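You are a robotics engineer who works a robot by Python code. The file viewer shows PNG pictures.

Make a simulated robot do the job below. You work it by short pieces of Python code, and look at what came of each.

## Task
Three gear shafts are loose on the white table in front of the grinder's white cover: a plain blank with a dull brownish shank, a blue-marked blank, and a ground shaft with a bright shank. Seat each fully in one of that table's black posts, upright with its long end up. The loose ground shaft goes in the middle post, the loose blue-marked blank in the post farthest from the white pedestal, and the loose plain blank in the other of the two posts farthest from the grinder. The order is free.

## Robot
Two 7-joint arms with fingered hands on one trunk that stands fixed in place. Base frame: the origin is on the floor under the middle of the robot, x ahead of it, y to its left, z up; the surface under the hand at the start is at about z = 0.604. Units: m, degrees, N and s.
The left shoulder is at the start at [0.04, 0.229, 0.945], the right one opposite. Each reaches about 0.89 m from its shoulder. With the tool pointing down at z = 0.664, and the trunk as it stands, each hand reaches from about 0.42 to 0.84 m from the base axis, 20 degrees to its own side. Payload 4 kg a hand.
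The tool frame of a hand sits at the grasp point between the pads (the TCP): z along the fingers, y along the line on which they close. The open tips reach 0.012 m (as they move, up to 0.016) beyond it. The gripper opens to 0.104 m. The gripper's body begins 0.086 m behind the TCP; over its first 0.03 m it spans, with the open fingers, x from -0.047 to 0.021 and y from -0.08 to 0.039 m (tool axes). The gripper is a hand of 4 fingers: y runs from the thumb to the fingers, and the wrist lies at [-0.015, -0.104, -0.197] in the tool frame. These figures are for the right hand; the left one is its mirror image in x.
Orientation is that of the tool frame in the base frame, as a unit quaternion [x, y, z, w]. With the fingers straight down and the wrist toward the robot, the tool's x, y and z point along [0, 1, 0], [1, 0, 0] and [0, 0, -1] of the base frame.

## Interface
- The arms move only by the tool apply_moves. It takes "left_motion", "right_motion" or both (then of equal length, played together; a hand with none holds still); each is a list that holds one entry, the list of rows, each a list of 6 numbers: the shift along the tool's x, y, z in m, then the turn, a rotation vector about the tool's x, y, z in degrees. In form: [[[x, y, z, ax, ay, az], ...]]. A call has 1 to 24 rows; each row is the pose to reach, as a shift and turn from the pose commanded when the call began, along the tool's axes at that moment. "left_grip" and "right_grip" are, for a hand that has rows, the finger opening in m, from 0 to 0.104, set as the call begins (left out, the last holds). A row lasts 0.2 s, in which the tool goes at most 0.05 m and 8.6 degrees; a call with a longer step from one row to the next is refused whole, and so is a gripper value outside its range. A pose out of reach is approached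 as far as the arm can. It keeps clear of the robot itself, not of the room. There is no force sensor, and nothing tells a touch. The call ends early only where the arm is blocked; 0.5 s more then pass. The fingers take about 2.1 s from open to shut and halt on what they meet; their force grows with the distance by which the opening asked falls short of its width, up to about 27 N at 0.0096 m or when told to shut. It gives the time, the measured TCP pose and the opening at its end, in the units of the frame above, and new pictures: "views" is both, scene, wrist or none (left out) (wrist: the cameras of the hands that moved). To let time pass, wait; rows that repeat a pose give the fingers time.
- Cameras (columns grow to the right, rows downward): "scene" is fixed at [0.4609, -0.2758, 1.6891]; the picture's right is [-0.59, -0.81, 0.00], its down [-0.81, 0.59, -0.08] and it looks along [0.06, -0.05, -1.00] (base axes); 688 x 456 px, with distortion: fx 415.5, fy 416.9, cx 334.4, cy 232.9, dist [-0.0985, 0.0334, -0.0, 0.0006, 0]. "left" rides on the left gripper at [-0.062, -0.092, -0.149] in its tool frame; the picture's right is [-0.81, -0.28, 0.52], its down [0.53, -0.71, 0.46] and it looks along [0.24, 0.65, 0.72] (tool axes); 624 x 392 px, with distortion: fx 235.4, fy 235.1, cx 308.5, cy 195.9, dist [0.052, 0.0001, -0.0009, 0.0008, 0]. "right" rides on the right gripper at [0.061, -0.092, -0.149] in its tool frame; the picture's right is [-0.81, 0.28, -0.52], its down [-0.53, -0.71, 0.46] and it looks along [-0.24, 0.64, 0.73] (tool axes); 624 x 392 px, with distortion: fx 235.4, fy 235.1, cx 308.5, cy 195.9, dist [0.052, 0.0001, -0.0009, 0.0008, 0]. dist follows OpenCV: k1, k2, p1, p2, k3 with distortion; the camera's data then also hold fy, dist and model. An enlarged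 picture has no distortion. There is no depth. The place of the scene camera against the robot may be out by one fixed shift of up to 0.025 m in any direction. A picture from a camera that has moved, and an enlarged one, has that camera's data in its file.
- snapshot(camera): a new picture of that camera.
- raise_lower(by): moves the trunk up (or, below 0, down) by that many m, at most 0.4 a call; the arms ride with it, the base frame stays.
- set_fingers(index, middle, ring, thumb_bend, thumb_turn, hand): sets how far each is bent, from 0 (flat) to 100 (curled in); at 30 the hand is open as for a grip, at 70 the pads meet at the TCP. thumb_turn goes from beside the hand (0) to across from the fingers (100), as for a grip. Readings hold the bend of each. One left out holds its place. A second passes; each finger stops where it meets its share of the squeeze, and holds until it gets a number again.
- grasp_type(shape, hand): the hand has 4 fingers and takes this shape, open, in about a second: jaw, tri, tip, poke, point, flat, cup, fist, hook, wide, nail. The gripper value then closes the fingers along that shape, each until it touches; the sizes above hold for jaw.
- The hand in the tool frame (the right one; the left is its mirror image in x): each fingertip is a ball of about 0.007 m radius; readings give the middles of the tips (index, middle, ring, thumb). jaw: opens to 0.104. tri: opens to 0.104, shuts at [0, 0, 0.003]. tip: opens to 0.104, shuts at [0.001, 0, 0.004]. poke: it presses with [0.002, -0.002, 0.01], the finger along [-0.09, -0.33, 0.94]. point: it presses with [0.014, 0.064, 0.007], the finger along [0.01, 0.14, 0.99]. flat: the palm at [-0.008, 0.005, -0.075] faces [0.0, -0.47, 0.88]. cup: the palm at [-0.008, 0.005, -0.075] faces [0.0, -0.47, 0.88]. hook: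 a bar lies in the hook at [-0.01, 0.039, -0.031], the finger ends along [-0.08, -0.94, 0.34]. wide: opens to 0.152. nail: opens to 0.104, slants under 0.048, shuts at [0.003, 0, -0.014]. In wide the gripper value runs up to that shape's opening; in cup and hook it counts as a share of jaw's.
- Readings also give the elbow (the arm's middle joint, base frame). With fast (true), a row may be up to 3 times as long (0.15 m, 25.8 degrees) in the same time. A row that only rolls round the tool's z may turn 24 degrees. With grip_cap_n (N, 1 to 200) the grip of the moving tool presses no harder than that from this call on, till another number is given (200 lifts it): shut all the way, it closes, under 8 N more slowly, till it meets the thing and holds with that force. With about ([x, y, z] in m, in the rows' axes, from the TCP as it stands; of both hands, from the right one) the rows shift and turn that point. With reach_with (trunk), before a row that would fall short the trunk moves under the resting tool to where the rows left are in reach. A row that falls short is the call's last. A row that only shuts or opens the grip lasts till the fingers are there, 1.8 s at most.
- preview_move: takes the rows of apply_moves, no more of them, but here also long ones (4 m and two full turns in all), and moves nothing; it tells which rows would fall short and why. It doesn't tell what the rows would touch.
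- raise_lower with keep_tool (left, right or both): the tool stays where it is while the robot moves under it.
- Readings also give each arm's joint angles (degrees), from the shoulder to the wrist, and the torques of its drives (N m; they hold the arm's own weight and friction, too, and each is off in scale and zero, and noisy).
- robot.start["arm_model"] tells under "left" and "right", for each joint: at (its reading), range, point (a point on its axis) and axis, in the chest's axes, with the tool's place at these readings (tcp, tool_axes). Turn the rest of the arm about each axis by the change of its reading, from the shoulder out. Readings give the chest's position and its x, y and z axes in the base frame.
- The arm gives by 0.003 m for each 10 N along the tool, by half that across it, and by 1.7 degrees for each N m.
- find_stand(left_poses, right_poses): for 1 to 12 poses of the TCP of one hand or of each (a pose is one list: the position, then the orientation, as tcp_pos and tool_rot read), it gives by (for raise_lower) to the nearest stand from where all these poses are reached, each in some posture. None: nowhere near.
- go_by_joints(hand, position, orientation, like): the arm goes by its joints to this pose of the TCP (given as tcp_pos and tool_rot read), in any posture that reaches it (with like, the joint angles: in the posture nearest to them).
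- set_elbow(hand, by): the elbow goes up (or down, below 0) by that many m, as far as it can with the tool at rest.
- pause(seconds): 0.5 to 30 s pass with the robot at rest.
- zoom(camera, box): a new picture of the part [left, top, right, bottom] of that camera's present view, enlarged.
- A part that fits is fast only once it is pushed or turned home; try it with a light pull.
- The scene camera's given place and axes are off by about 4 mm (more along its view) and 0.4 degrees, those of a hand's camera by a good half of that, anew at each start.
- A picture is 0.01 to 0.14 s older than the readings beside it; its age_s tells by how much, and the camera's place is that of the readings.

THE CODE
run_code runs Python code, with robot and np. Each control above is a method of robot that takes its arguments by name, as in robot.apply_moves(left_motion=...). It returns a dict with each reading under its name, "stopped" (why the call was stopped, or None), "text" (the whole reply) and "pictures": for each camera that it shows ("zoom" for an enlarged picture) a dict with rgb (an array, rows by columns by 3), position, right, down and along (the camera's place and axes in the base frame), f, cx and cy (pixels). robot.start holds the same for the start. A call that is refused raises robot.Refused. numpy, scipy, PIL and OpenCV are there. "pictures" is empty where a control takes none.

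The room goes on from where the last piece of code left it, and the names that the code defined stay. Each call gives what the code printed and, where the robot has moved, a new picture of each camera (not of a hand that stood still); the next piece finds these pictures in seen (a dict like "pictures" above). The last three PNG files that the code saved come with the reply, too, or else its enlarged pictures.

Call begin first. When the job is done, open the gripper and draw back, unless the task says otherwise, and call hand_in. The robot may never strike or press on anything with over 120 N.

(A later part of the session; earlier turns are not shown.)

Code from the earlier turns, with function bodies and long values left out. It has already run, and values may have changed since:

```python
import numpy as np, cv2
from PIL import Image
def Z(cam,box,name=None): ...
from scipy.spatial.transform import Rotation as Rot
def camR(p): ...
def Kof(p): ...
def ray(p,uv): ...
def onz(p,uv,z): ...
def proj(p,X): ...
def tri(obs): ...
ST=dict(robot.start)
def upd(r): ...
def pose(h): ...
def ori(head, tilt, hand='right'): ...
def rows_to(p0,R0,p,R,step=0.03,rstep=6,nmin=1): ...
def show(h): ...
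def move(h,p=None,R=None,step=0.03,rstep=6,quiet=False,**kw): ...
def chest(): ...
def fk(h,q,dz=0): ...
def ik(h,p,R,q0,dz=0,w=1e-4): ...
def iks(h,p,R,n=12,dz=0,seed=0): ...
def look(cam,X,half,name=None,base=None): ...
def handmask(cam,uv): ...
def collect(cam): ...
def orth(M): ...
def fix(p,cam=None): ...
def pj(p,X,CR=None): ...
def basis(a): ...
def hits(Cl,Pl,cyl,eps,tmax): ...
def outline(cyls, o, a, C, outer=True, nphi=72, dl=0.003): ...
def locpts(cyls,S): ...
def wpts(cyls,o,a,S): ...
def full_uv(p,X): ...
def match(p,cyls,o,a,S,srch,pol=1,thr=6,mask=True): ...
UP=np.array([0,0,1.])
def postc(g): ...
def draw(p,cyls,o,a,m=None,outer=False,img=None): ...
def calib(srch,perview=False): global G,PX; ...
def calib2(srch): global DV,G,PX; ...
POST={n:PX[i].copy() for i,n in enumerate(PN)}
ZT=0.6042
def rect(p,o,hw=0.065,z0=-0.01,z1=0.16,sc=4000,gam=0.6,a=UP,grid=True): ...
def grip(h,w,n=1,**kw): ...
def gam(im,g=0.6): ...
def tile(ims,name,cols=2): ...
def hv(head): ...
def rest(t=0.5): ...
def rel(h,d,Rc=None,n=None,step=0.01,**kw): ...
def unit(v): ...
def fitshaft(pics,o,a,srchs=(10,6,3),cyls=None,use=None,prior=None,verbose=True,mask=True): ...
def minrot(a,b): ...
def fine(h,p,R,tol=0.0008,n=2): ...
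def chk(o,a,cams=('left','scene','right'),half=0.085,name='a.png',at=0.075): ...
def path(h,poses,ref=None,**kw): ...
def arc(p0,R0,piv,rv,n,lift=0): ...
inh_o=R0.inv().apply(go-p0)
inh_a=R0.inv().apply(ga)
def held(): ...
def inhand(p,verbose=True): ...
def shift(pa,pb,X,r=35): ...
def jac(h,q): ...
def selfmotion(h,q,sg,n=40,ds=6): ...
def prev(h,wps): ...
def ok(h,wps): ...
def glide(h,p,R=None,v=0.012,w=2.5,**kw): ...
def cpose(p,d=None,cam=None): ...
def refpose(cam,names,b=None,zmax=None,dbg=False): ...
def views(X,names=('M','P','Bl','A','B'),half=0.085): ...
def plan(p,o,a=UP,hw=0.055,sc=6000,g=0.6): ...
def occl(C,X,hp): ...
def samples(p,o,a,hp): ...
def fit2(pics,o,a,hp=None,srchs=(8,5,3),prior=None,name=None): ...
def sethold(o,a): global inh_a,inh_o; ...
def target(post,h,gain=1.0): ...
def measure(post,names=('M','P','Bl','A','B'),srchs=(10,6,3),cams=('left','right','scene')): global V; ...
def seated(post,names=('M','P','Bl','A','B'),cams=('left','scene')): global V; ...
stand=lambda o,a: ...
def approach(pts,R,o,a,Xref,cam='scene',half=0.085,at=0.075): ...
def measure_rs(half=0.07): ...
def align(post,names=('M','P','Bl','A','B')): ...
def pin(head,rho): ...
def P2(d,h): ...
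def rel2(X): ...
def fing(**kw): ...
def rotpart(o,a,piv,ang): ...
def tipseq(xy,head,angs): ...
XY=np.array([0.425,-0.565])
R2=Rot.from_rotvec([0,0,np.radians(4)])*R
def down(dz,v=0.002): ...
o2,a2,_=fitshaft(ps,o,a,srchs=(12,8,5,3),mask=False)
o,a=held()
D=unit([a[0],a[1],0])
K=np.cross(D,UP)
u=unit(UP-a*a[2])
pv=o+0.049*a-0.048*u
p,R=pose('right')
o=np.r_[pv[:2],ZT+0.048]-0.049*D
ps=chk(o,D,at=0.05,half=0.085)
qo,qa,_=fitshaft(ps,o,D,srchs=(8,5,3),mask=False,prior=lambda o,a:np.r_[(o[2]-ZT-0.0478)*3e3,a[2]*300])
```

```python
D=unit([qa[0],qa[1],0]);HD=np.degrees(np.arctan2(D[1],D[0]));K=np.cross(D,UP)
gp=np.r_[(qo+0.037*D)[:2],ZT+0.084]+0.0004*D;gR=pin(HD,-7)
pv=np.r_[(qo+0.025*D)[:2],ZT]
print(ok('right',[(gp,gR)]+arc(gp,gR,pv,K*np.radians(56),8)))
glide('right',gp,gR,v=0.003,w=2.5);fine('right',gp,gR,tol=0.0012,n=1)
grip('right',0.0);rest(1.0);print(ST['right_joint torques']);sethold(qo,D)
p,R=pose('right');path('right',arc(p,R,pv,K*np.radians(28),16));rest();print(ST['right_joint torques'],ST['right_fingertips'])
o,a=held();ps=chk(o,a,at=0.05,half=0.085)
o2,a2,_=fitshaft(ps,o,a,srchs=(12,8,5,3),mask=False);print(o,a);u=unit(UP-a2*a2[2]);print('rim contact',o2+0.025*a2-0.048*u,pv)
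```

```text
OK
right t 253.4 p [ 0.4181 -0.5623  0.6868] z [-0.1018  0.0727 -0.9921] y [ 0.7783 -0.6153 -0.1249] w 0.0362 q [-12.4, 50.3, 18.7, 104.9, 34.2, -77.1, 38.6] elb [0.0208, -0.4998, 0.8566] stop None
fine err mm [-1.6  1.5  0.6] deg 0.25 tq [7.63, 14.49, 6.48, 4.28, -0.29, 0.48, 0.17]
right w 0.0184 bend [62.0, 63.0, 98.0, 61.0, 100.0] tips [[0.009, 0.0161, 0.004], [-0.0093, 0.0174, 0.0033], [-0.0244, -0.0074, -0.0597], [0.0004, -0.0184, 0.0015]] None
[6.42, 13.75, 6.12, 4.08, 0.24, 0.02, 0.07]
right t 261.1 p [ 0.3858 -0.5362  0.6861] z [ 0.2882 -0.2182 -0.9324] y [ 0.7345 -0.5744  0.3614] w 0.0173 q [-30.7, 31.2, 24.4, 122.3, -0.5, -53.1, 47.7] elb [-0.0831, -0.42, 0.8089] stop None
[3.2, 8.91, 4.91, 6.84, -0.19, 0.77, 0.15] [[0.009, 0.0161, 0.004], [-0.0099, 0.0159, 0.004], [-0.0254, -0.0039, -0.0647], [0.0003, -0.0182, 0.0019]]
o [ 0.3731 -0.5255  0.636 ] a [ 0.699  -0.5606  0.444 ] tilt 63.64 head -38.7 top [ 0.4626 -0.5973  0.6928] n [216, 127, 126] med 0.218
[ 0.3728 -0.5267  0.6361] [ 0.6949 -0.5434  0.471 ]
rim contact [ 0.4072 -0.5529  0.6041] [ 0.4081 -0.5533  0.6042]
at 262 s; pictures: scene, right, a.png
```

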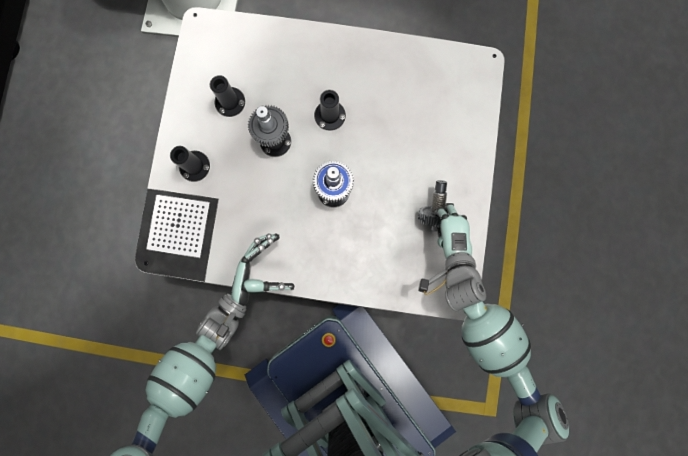

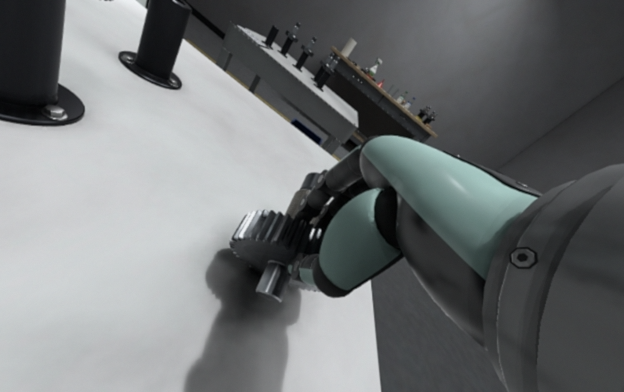

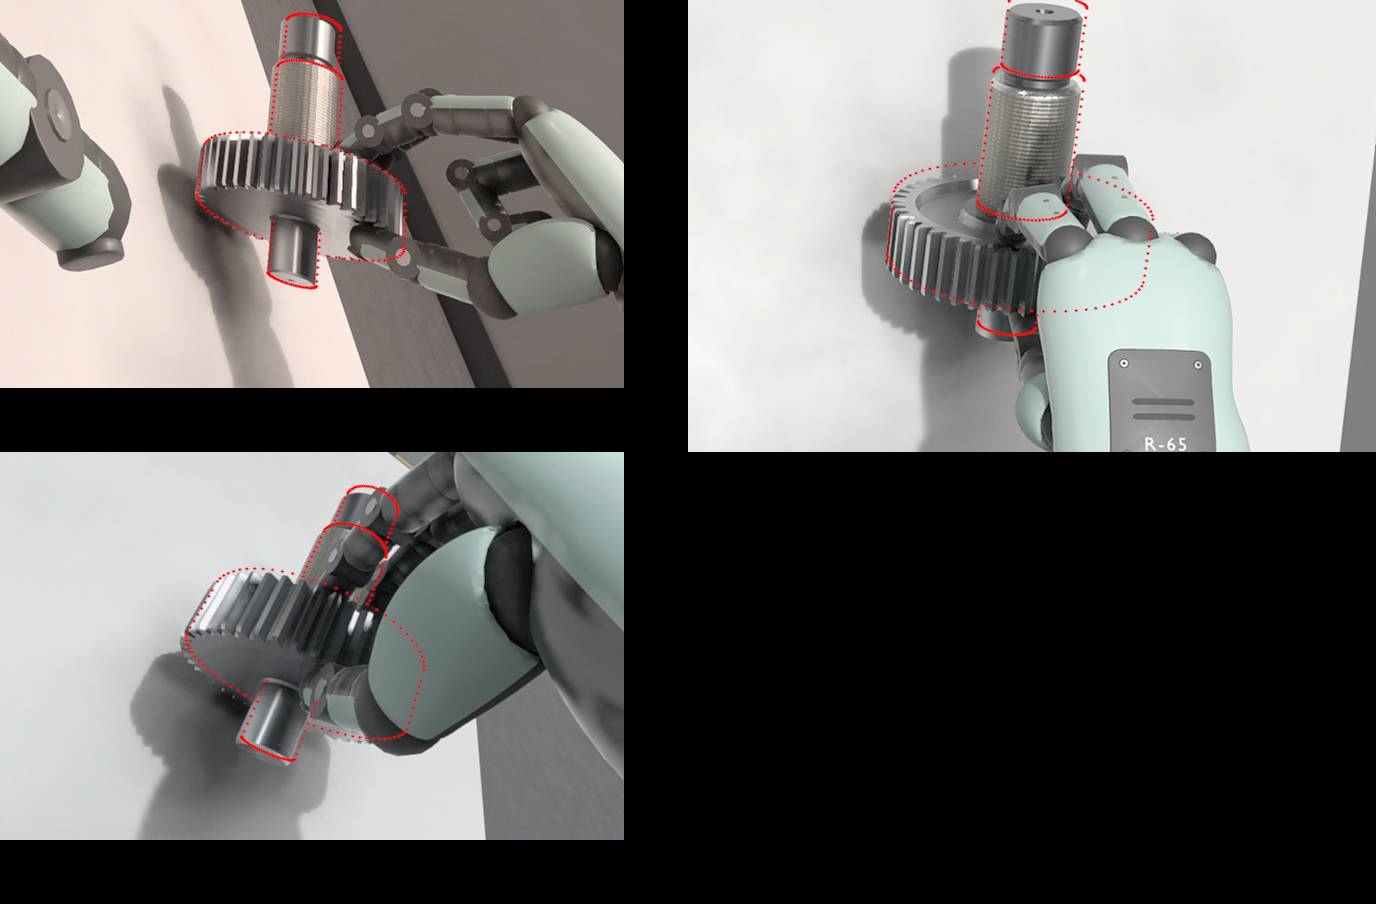

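```python
sethold(o2,a2);pv=np.r_[0.4075,-0.553,ZT]
p,R=pose('right');path('right',arc(p,R,pv,K*np.radians(20),13));rest();print(ST['right_joint torques'],ST['right_fingertips'])
o,a=held();ps=chk(o,a,at=0.06,half=0.09)
o2,a2,_=fitshaft(ps,o,a,srchs=(12,8,5,3),mask=False);print(o,a);u=unit(UP-a2*a2[2]);print('rim contact',o2+0.025*a2-0.048*u,'stub edge',o2-0.011*u)
p,R=pose('right');print('wrist',p+R.apply([-0.015,-0.104,-0.197]))
Image.fromarray(gam(look('left',p+R.apply([0,-0.05,-0.1]),0.2)['rgb'])).save('b.png')
```

```text
right t 264.5 p [ 0.3634 -0.5189  0.6702] z [ 0.5179 -0.4024 -0.7549] y [ 0.5919 -0.4685  0.6558] w 0.0163 q [-31.2, 7.0, 27.4, 118.9, -31.9, -22.8, 53.4] elb [-0.1146, -0.2842, 0.7657] stop None
[1.64, 6.54, 3.14, 8.51, -0.33, 0.89, 0.28] [[0.0087, 0.0148, 0.0035], [-0.0105, 0.0149, 0.0025], [-0.0254, -0.0039, -0.0647], [-0.0013, -0.0191, 0.0035]]
o [ 0.3662 -0.5217  0.6171] a [ 0.5216 -0.4066  0.7501] tilt 41.4 head -37.9 top [ 0.433  -0.5737  0.7131] n [232, 111, 147] med 0.241
[ 0.3648 -0.5198  0.6177] [ 0.5348 -0.4371  0.7231]
rim contact [ 0.4076 -0.554   0.6041] stub edge [ 0.3727 -0.5267  0.6098]
wrist [ 0.1903 -0.403   0.7505]
at 265 s; pictures: scene, right, a.png, b.png
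```

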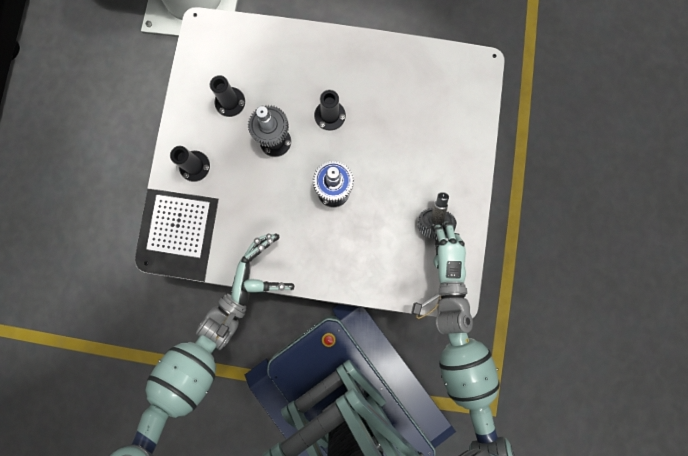

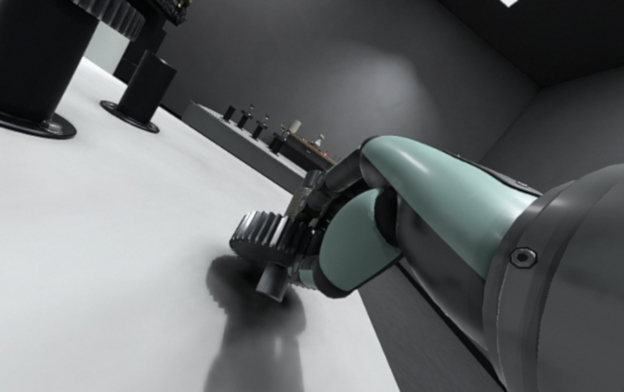

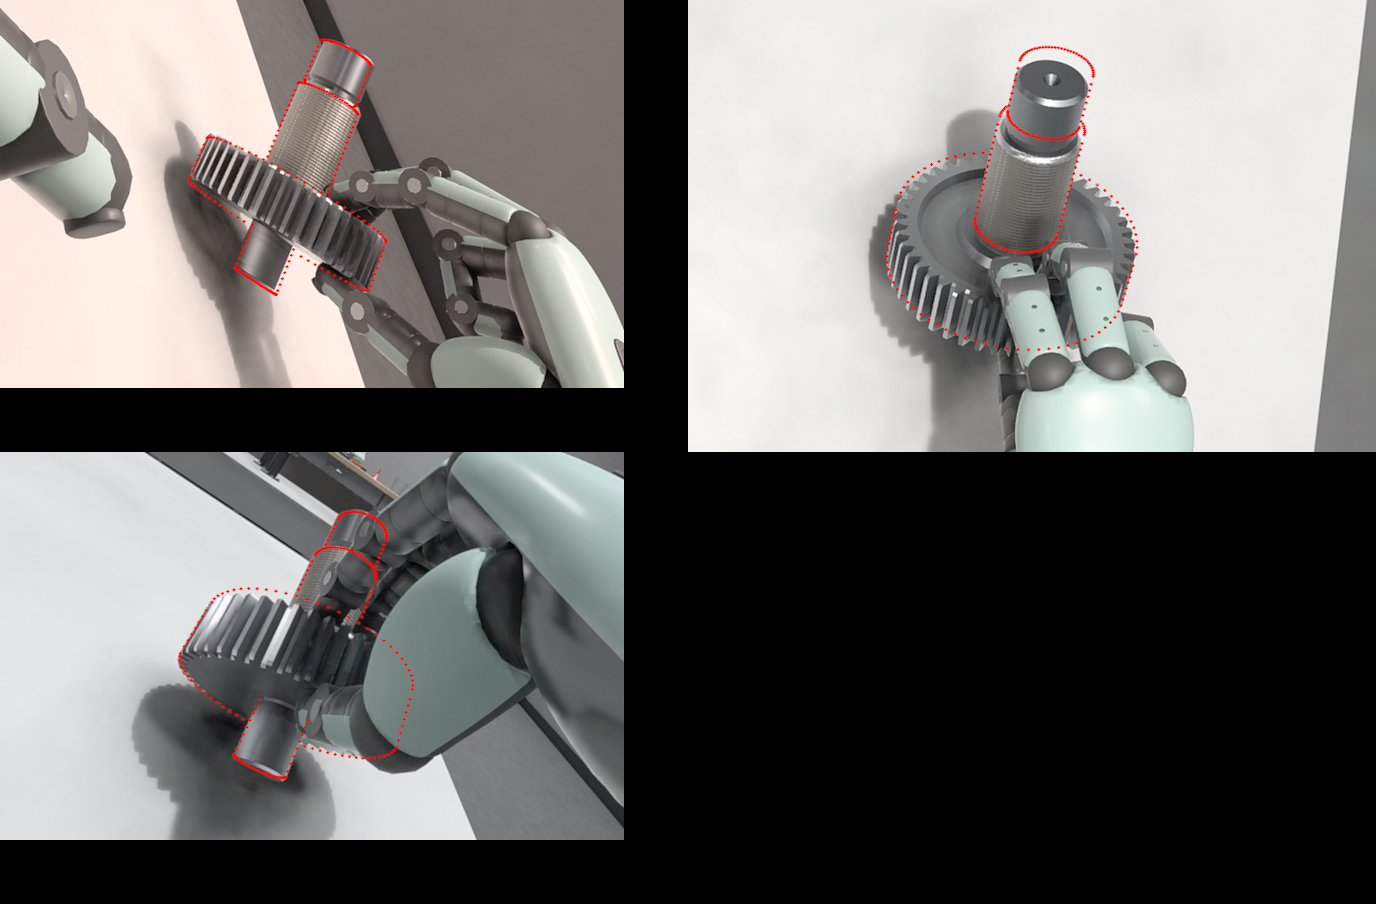

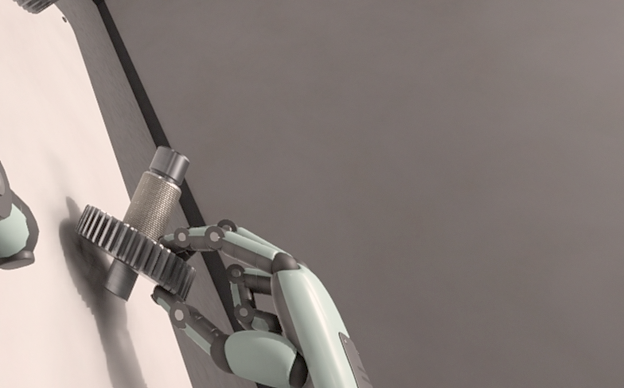

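```python
sethold(o2,a2)
p,R=pose('right');path('right',arc(p,R,pv,K*np.radians(8),8));rest();print(ST['right_joint torques'],ST['right_fingertips'])
o,a=held();ps=chk(o,a,at=0.06,half=0.09)
o2,a2,_=fitshaft(ps,o,a,srchs=(10,6,3),mask=False);u=unit(UP-a2*a2[2]);print('rim contact',o2+0.025*a2-0.048*u,'stub edge',o2-0.011*u)
if (o2-0.011*u)[2]<ZT+0.002:
    grip('right',0.032);grip('right',0.045);rest()
    ps=chk(o2,a2,at=0.06,half=0.09);o2,a2,_=fitshaft(ps,o2,a2,srchs=(10,6,3),mask=False);show('right')
```

```text
right t 268.5 p [ 0.3586 -0.514   0.6631] z [ 0.5959 -0.4632 -0.656 ] y [ 0.5153 -0.4061  0.7547] w 0.0158 q [-38.5, 21.4, 13.8, 114.2, -74.0, -35.5, 104.9] elb [-0.1379, -0.3612, 0.8029] stop None
[-0.19, 5.81, 2.14, 5.45, -0.08, 0.13, 0.19] [[0.0087, 0.0148, 0.0035], [-0.009, 0.0156, 0.0043], [-0.0254, -0.0039, -0.0647], [0.0004, -0.0197, 0.0031]]
o [ 0.3641 -0.5186  0.6104] a [ 0.4486 -0.3476  0.8233] tilt 34.58 head -37.8 top [ 0.4215 -0.5631  0.7158] n [257, 179, 137] med 0.222
rim contact [ 0.4066 -0.5515  0.6038] stub edge [ 0.3713 -0.5242  0.6042]
right w 0.0331 bend [57.0, 58.0, 95.0, 57.0, 100.0] tips [[0.0079, 0.0229, 0.0038], [-0.0091, 0.022, 0.0043], [-0.025, -0.0068, -0.0567], [-0.0002, -0.0239, 0.0026]] None
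right w 0.0435 bend [53.0, 53.0, 95.0, 54.0, 100.0] tips [[0.0082, 0.0294, 0.0036], [-0.0087, 0.0294, 0.0038], [-0.025, -0.0068, -0.0567], [-0.0006, -0.0295, 0.0036]] None
o [ 0.3641 -0.5193  0.6105] a [ 0.4445 -0.3508  0.8242] tilt 34.49 head -38.3 top [ 0.421  -0.5642  0.716 ] n [250, 163, 121] med 0.2
right t 272.5 p [ 0.359  -0.5128  0.6629] z [ 0.5934 -0.4608 -0.6599] y [ 0.5189 -0.4078  0.7513] w 0.0439 q [-38.5, 21.5, 13.8, 114.3, -73.5, -35.4, 104.5] elb [-0.1353, -0.3624, 0.8009] stop None
at 272 s; pictures: scene, right, a.png
```

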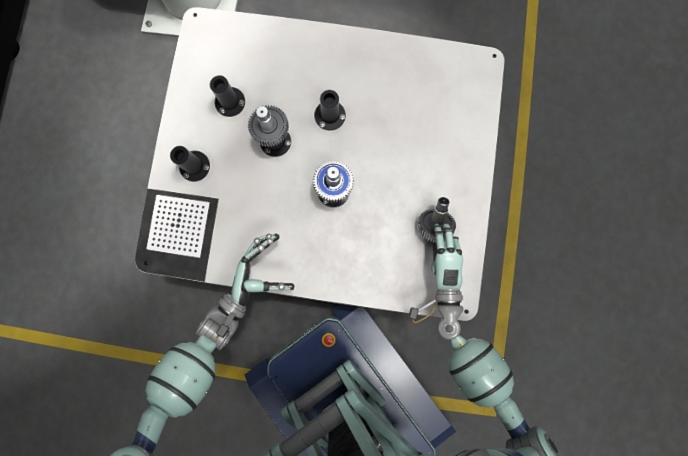

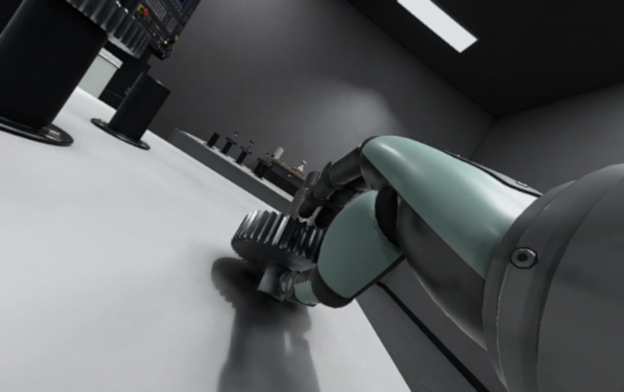

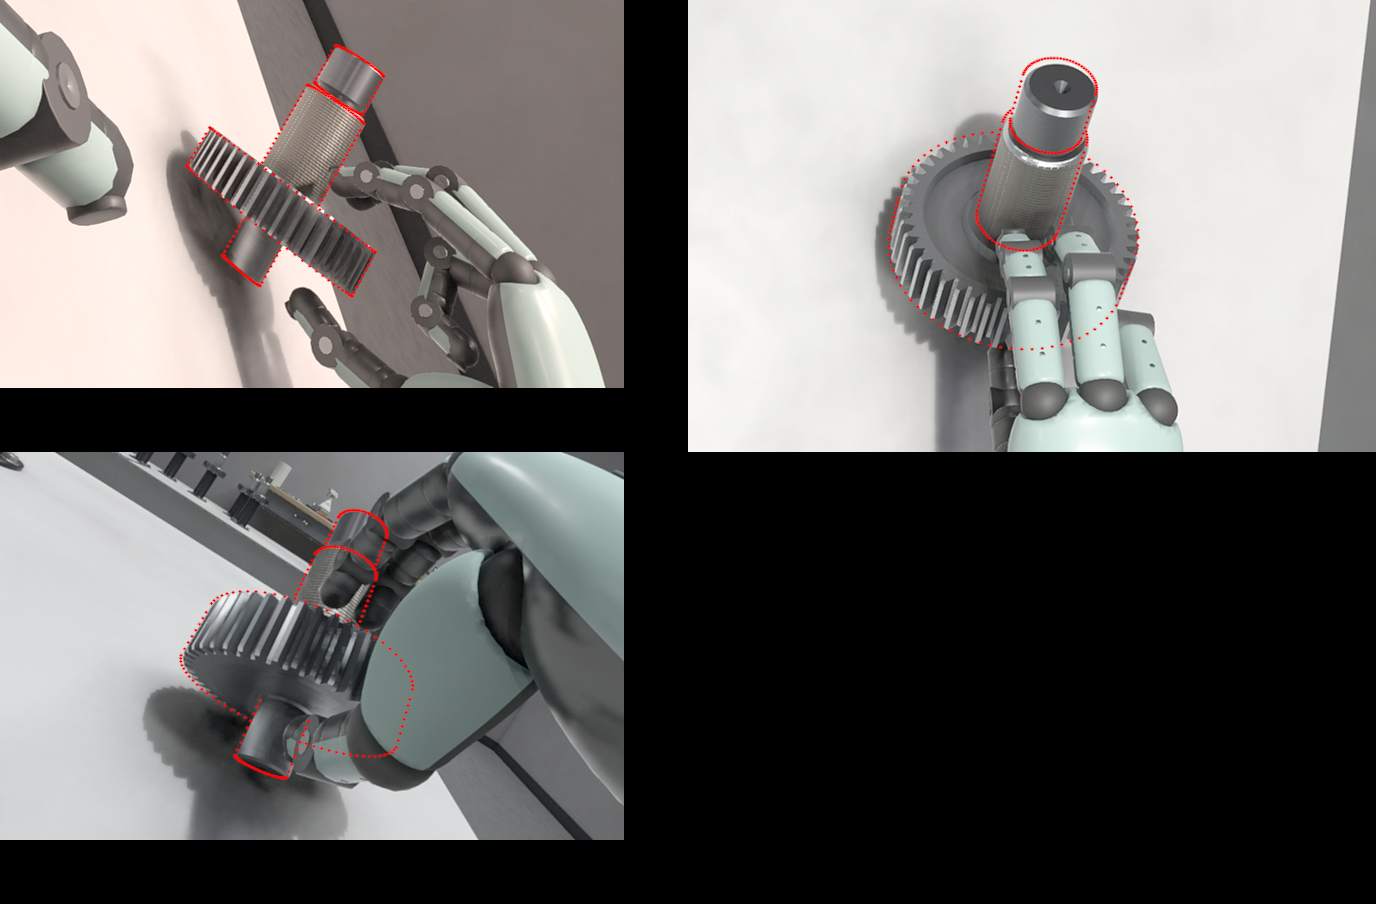

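```python
go,ga=o2,a2;u=unit(UP-ga*ga[2]);p,R=pose('right')
print(ok('right',[(p+0.05*u,R),(p+0.05*u+[0.0,0,0.11],pin(HD,25))]))
glide('right',p+0.05*u,R,v=0.006)
move('right',p+0.05*u+[0.0,0,0.11],pin(HD,25));grip('right',0.08);rest()
ps=chk(go,ga,at=0.06,half=0.085);go,ga=fit2(ps,go,ga,pose('right'),srchs=(8,5,3),name='b.png')
Rt=minrot(UP,ga);piv=go+0.0109*unit(-UP+ga*ga[2])
for hd in(35,45,55):
    th=36;gR=Rt*ori(hd,th);gp=go+0.084*ga-0.001*Rt.apply(hv(hd));upp=piv+Rt.inv().apply(gp-piv)
    print(hd,ok('right',[(gp+0.10*ga+[0,0,0.04],gR),(gp+0.07*ga,gR),(gp,gR),(upp,ori(hd,th)),([0.5,-0.56,0.83],ori(35,th)),(np.r_[POST['P'],0.83],ori(25,th)),(np.r_[POST['P'],0.775],ori(25,th))]))
```

```text
row 2 (row 2: joint 4 at its end (1 is at the shoulder); short by 0.021 m and 4.0 degrees; the last p
right t 275.3 p [ 0.3258 -0.4882  0.6913] z [ 0.593  -0.4595 -0.6612] y [ 0.5196 -0.4088  0.7502] w 0.0439 q [-45.9, 19.4, 14.4, 123.6, -72.5, -37.5, 101.8] elb [-0.1679, -0.347, 0.826] stop None
!! time_s: 276.5
left_tcp_pos: [0.531, -0.1713, 0.7407]
left_tool_rot: [0.597, 0.431, -0.548, 0.397]
left_gripper_width: 0.1039
left_shape: jaw
left_bend: [30.0, 30.0, 30.0, 30.0, 97.0]
left_fingertips: [[-0.006, 0.0584, 0.0026], [0.0116, 0.0592, 0.0043], [0.0281, 0.0602, 0.0], [0.0, -0.0588, 0.002]]
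left_joint angles: [66.7, 12.4, -112.4, 69.3, 64.3, 29.4, 95.9]
left_joint torques: [17.52, -1.27, 6.
right t 276.5 p [ 0.3274 -0.49    0.7834] z [ 0.3838 -0.3016 -0.8728] y [ 0.6876 -0.5375  0.4881] w 0.0443 q [-54.8, 41.7, 30.4, 145.1, -13.0, -61.7, 72.5] elb [-0.1466, -0.4698, 0.9075] stop None
right w 0.0799 bend [39.0, 40.0, 95.0, 40.0, 99.0] tips [[0.0082, 0.0477, 0.0044], [-0.0085, 0.0465, 0.0041], [-0.025, -0.0068, -0.0567], [0.0, -0.0484, 0.0024]] None
o [ 0.3639 -0.5193  0.6098] a [ 0.4436 -0.3395  0.8295] tilt 33.96 n [93, 175, 101] med 0.247
35 OK
45 OK
55 OK
at 278 s; pictures: scene, right, a.png, b.png
```

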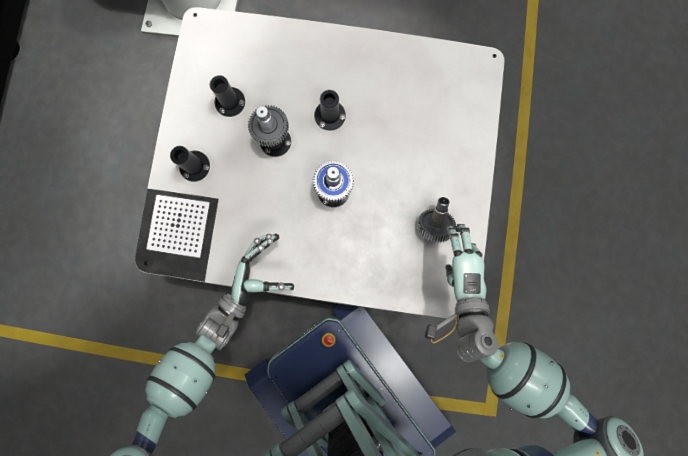

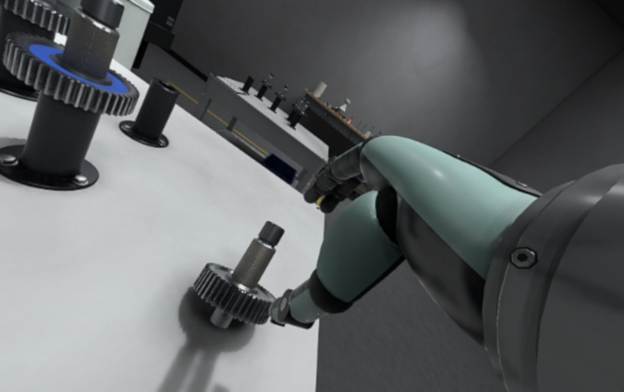

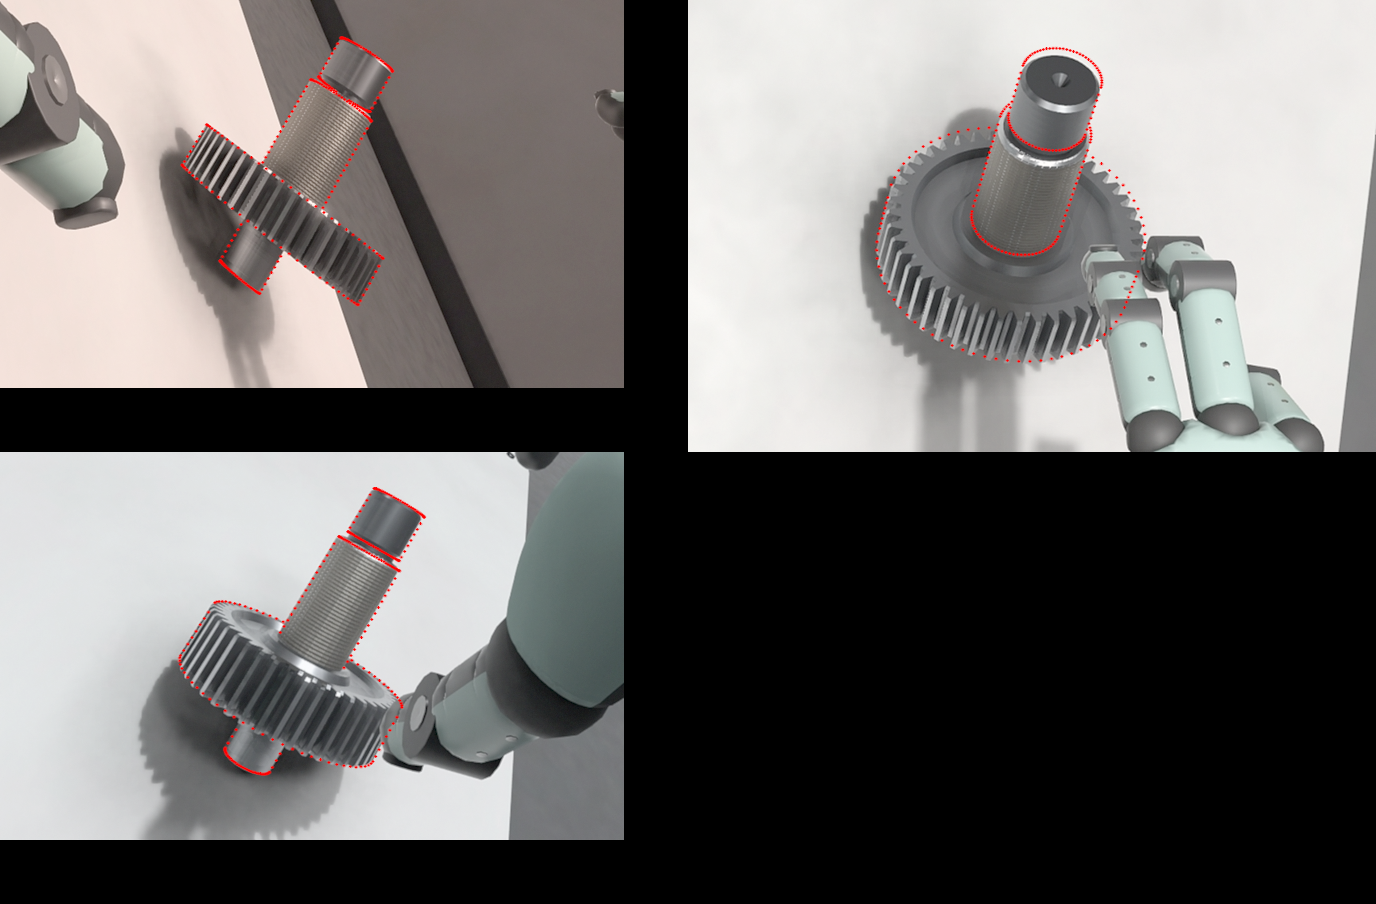

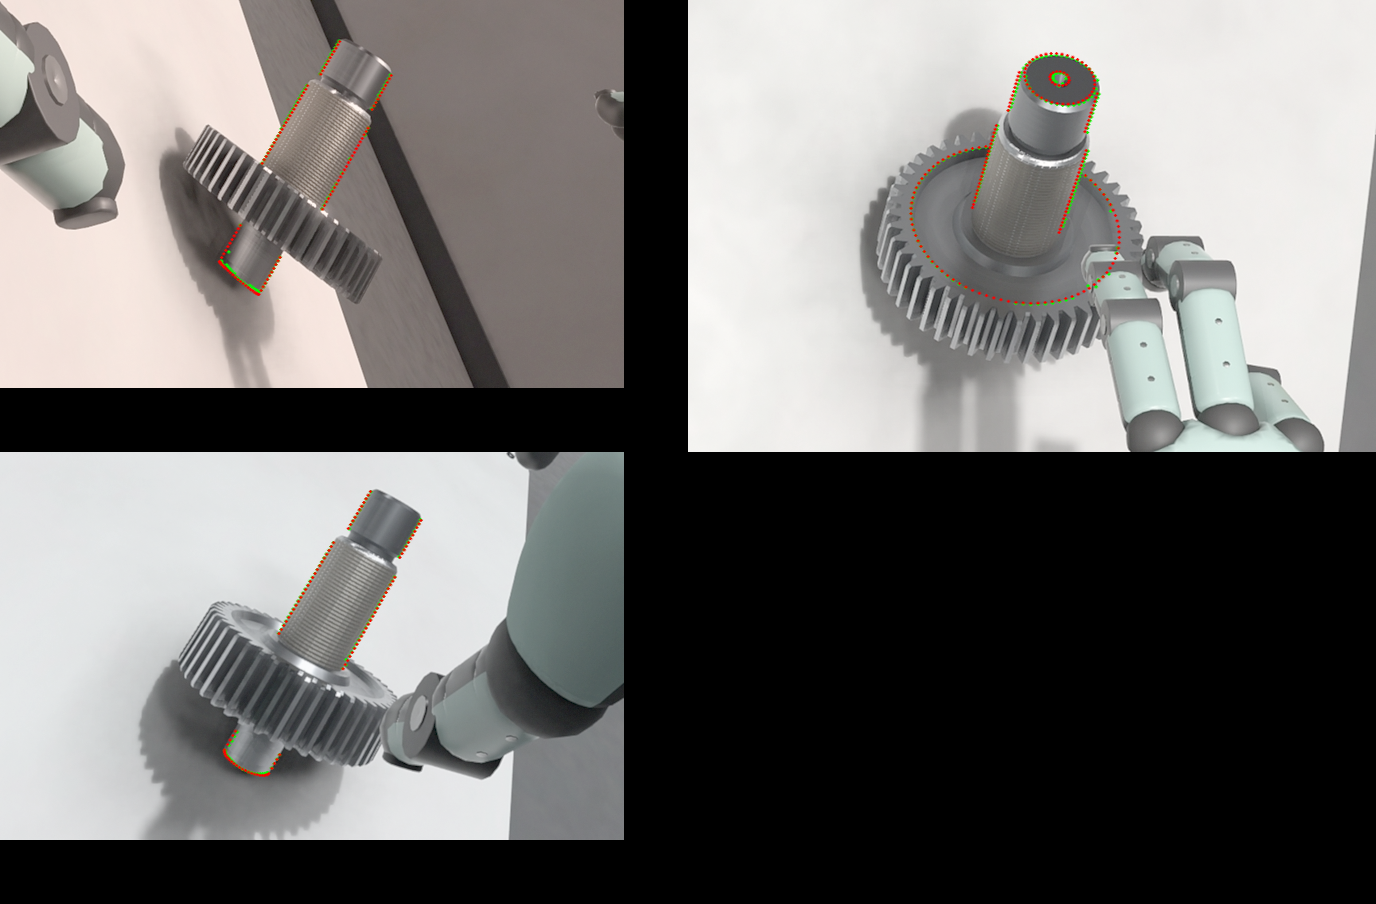

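```python
hd=48;th=36;gR=Rt*ori(hd,th);gp=go+0.084*ga-0.001*Rt.apply(hv(hd))
move('right',gp+0.10*ga+[0,0,0.06],gR);rest();show('right')
move('right',gp+0.11*ga+[0,0,0.02],gR);rest()
glide('right',gp+0.075*ga,gR,v=0.012);fine('right',gp+0.075*ga,gR,tol=0.0015,n=1)
ps=chk(go,ga)
```

```text
right t 281.6 p [ 0.442  -0.5804  0.8232] z [ 0.0224  0.7229 -0.6906] y [ 0.608  -0.5582 -0.5645] w 0.0799 q [-31.5, 83.0, 29.5, 80.7, 104.9, -67.7, 44.8] elb [0.0477, -0.573, 1.035] stop None
right t 282.1 p [ 0.4421 -0.5802  0.8231] z [ 0.0226  0.7242 -0.6892] y [ 0.6065 -0.5579 -0.5665] w 0.0799 q [-31.5, 83.0, 29.6, 80.8, 104.8, -67.7, 45.0] elb [0.0473, -0.5749, 1.0353] stop None
right t 283.6 p [ 0.4501 -0.5858  0.7904] z [ 0.0215  0.7134 -0.7004] y [ 0.6098 -0.5645 -0.5563] w 0.0799 q [-33.7, 88.9, 19.6, 77.5, 114.1, -57.3, 40.0] elb [0.0666, -0.5753, 1.059] stop None
right t 286.5 p [ 0.4349 -0.5721  0.7439] z [ 0.0278  0.7181 -0.6954] y [ 0.6108 -0.5629 -0.5569] w 0.0799 q [-37.1, 86.8, 17.0, 80.3, 114.3, -50.7, 38.9] elb [0.0553, -0.5711, 1.0465] stop None
fine err mm [-0.  -0.  -0.2] deg 0.36 tq [9.06, 15.31, 8.35, -0.79, 0.41, 0.37, 0.14]
at 288 s; pictures: scene, right, a.png
```

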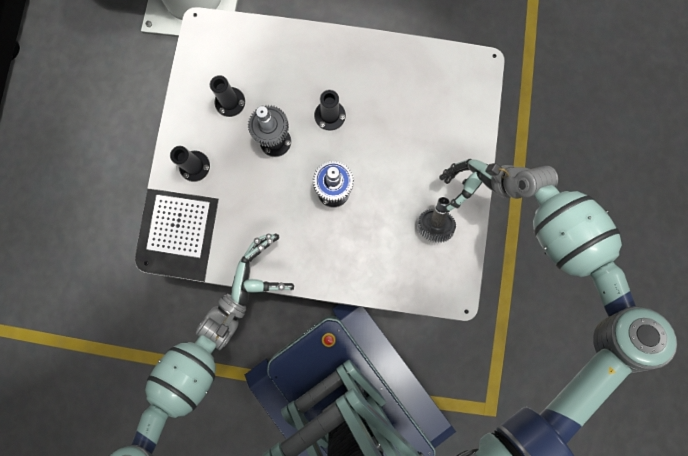

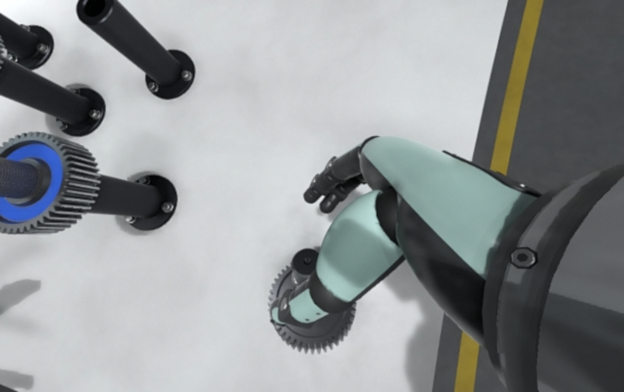

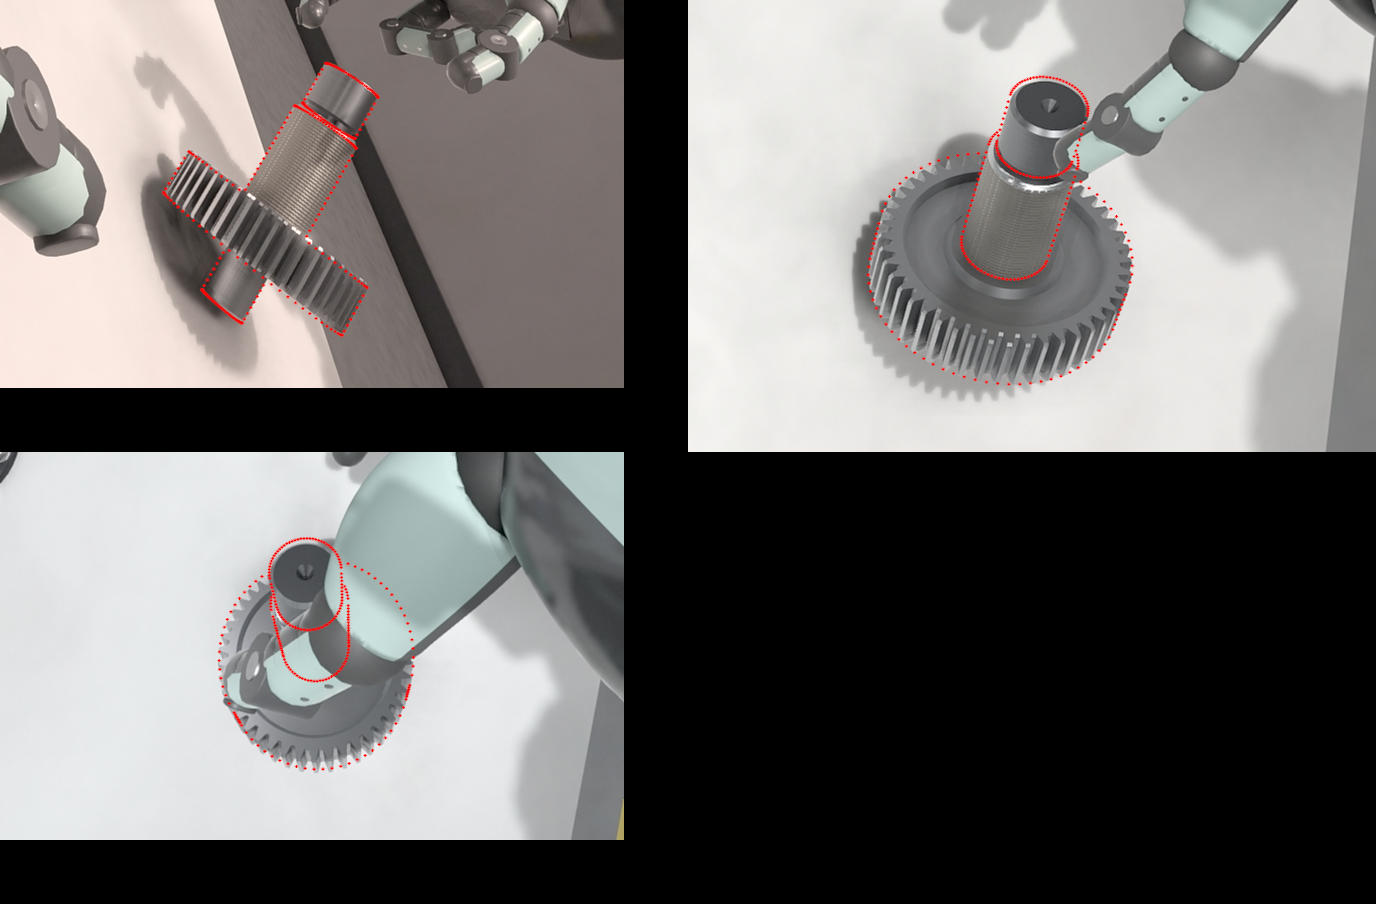

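```python
r=upd(robot.set_elbow(hand='right',by=-0.11));rest();show('right')
upp=piv+Rt.inv().apply(gp-piv)
print(ok('right',[(gp,gR),(upp,ori(hd,th)),([0.5,-0.56,0.83],ori(35,th)),(np.r_[POST['P'],0.83],ori(25,th)),(np.r_[POST['P'],0.775],ori(25,th))]))
Xr=go+0.049*ga+0.04*Rt.apply(hv(70))
if approach([gp+d*ga for d in(0.055,0.037,0.018,0.0)],gR,go,ga,Xr):
    fine('right',gp,gR,tol=0.0012,n=1);grip('right',0.046);rest()
ps=chk(go,ga,half=0.065)
p,R=pose('right');T=p+R.apply(ST['right_fingertips'])-go
print('along',T@ga,'h',T@Rt.apply(hv(hd)),'y',T@gR.apply([0,1,0]))
```

```text
right t 289.0 p [ 0.4337 -0.574   0.7416] z [ 0.0324  0.7152 -0.6982] y [ 0.6046 -0.5703 -0.5561] w 0.0799 q [-37.2, 86.1, 17.5, 80.4, 113.3, -50.9, 39.6] elb [0.0548, -0.5719, 1.0443] stop None
OK
right t 290.3 p [ 0.4252 -0.5694  0.7243] z [ 0.0278  0.7175 -0.696 ] y [ 0.6069 -0.5653 -0.5586] w 0.0799 q [-38.4, 85.6, 16.1, 81.1, 113.8, -48.5, 38.5] elb [0.0547, -0.5744, 1.0404] stop None
   part shift px [ 0.2 -0.4] 1.0 tq [8.89, 14.33, 7.83, -0.39, 0.28, 0.44, 0.13]
right t 292.3 p [ 0.4155 -0.561   0.7099] z [ 0.0233  0.7218 -0.6917] y [ 0.6116 -0.5576 -0.5613] w 0.0799 q [-40.0, 83.9, 16.4, 82.7, 112.8, -46.9, 38.2] elb [0.0446, -0.5749, 1.0293] stop None
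   part shift px [ 0.2 -0.4] 1.0 tq [8.8, 14.67, 7.7, -0.98, 0.38, 0.47, 0.17]
right t 293.7 p [ 0.4108 -0.5547  0.6927] z [ 0.0317  0.7157 -0.6977] y [ 0.6098 -0.5669 -0.5538] w 0.0799 q [-42.8, 84.3, 15.8, 84.4, 112.9, -42.7, 38.9] elb [0.0423, -0.5728, 1.0328] stop None
   part shift px [-0.2  0.4] 0.99 tq [7.27, 13.53, 7.57, 0.11, 0.29, 0.27, 0.19]
right t 294.8 p [ 0.3982 -0.5496  0.6816] z [ 0.0308  0.7129 -0.7006] y [ 0.6051 -0.5712 -0.5546] w 0.0799 q [-45.2, 82.0, 17.9, 86.2, 109.7, -42.0, 40.4] elb [0.032, -0.5711, 1.0252] stop None
   part shift px [ 0.2 -0.4] 0.99 tq [7.52, 12.76, 7.82, 0.23, 0.22, 0.48, 0.19]
fine err mm [ 3.6  2.2 -1. ] deg 0.63 tq [7.69, 14.46, 7.48, 0.02, 0.25, 0.34, 0.1]
right w 0.0453 bend [52.0, 52.0, 95.0, 52.0, 100.0] tips [[0.0089, 0.0301, 0.0046], [-0.0091, 0.03, 0.0048], [-0.025, -0.0068, -0.0567], [-0.0001, -0.031, 0.0034]] None
along [0.0852 0.0745 0.1154 0.0813] h [ 0.0129 -0.0016 -0.0504  0.005 ] y [ 0.0316  0.0314 -0.0051 -0.0295]
at 298 s; pictures: scene, right, a.png
```

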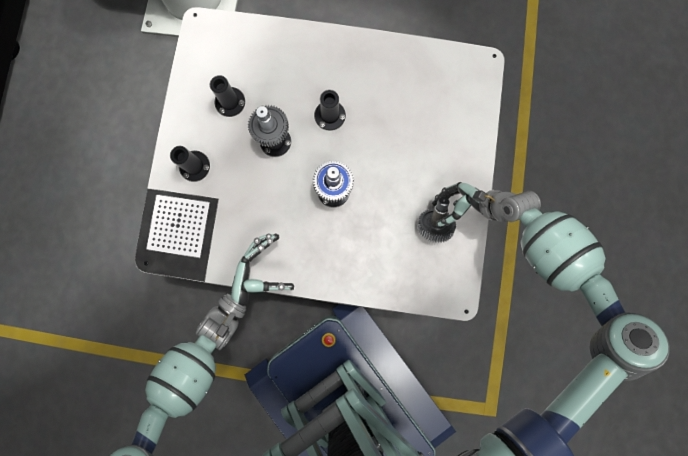

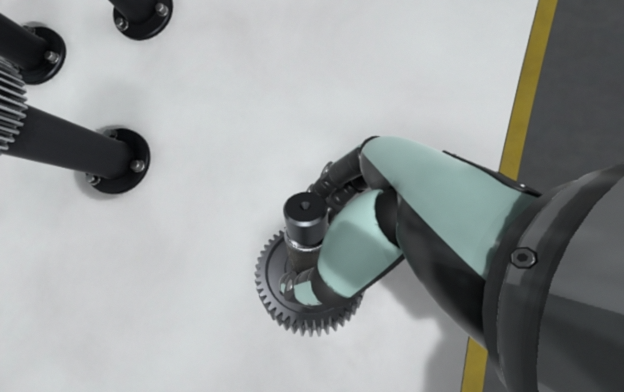

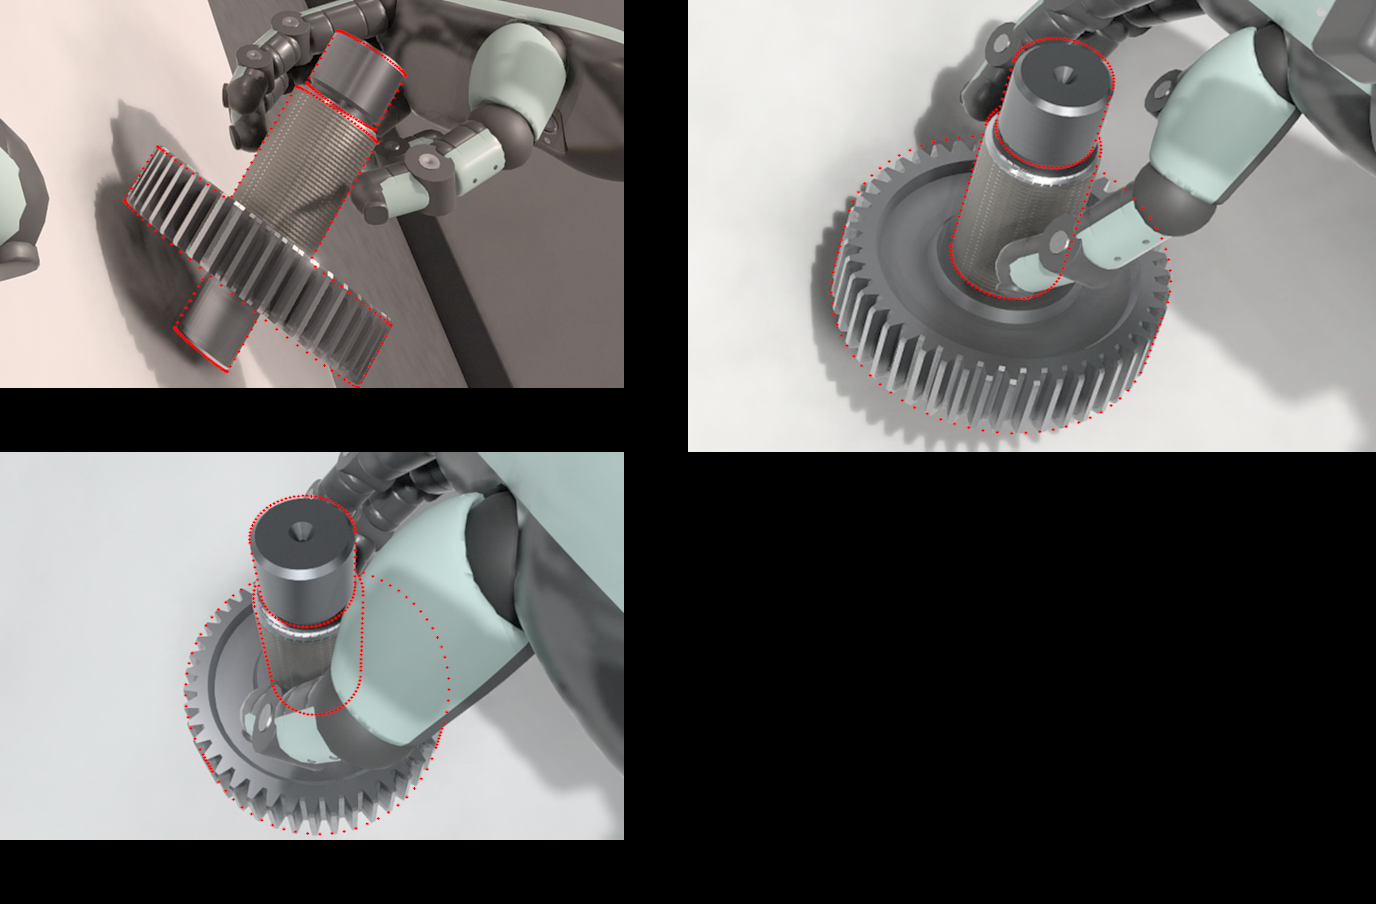

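```python
def trim(p,R,tol=0.0012,n=5,g=0.55):
    for i in range(n):
        p0,R0=pose('right');e=p-p0
        if np.linalg.norm(e)<tol: break
        path('right',[(p0+g*e*k/3,R0) for k in(1,2,3)]);rest()
    print('err mm',((pose('right')[0]-p)*1000).round(1))
trim(gp,gR)
p,R=pose('right');T=p+R.apply(ST['right_fingertips'])-go
print('along',T@ga,'h',T@Rt.apply(hv(hd)),'y',T@gR.apply([0,1,0]))
ps=chk(go,ga,half=0.065)
```

```text
right t 299.3 p [ 0.3996 -0.5488  0.6794] z [ 0.021   0.7154 -0.6984] y [ 0.6042 -0.5656 -0.5613] w 0.0459 q [-38.4, 80.8, 12.8, 85.2, 108.1, -44.3, 40.3] elb [0.0315, -0.5697, 1.0166] stop None
err mm [-0.9 -0.2 -0.1]
along [0.0848 0.0742 0.1151 0.0809] h [ 0.0081 -0.0064 -0.055   0.0003] y [ 0.0298  0.0296 -0.0071 -0.0313]
at 300 s; pictures: scene, right, a.png
```

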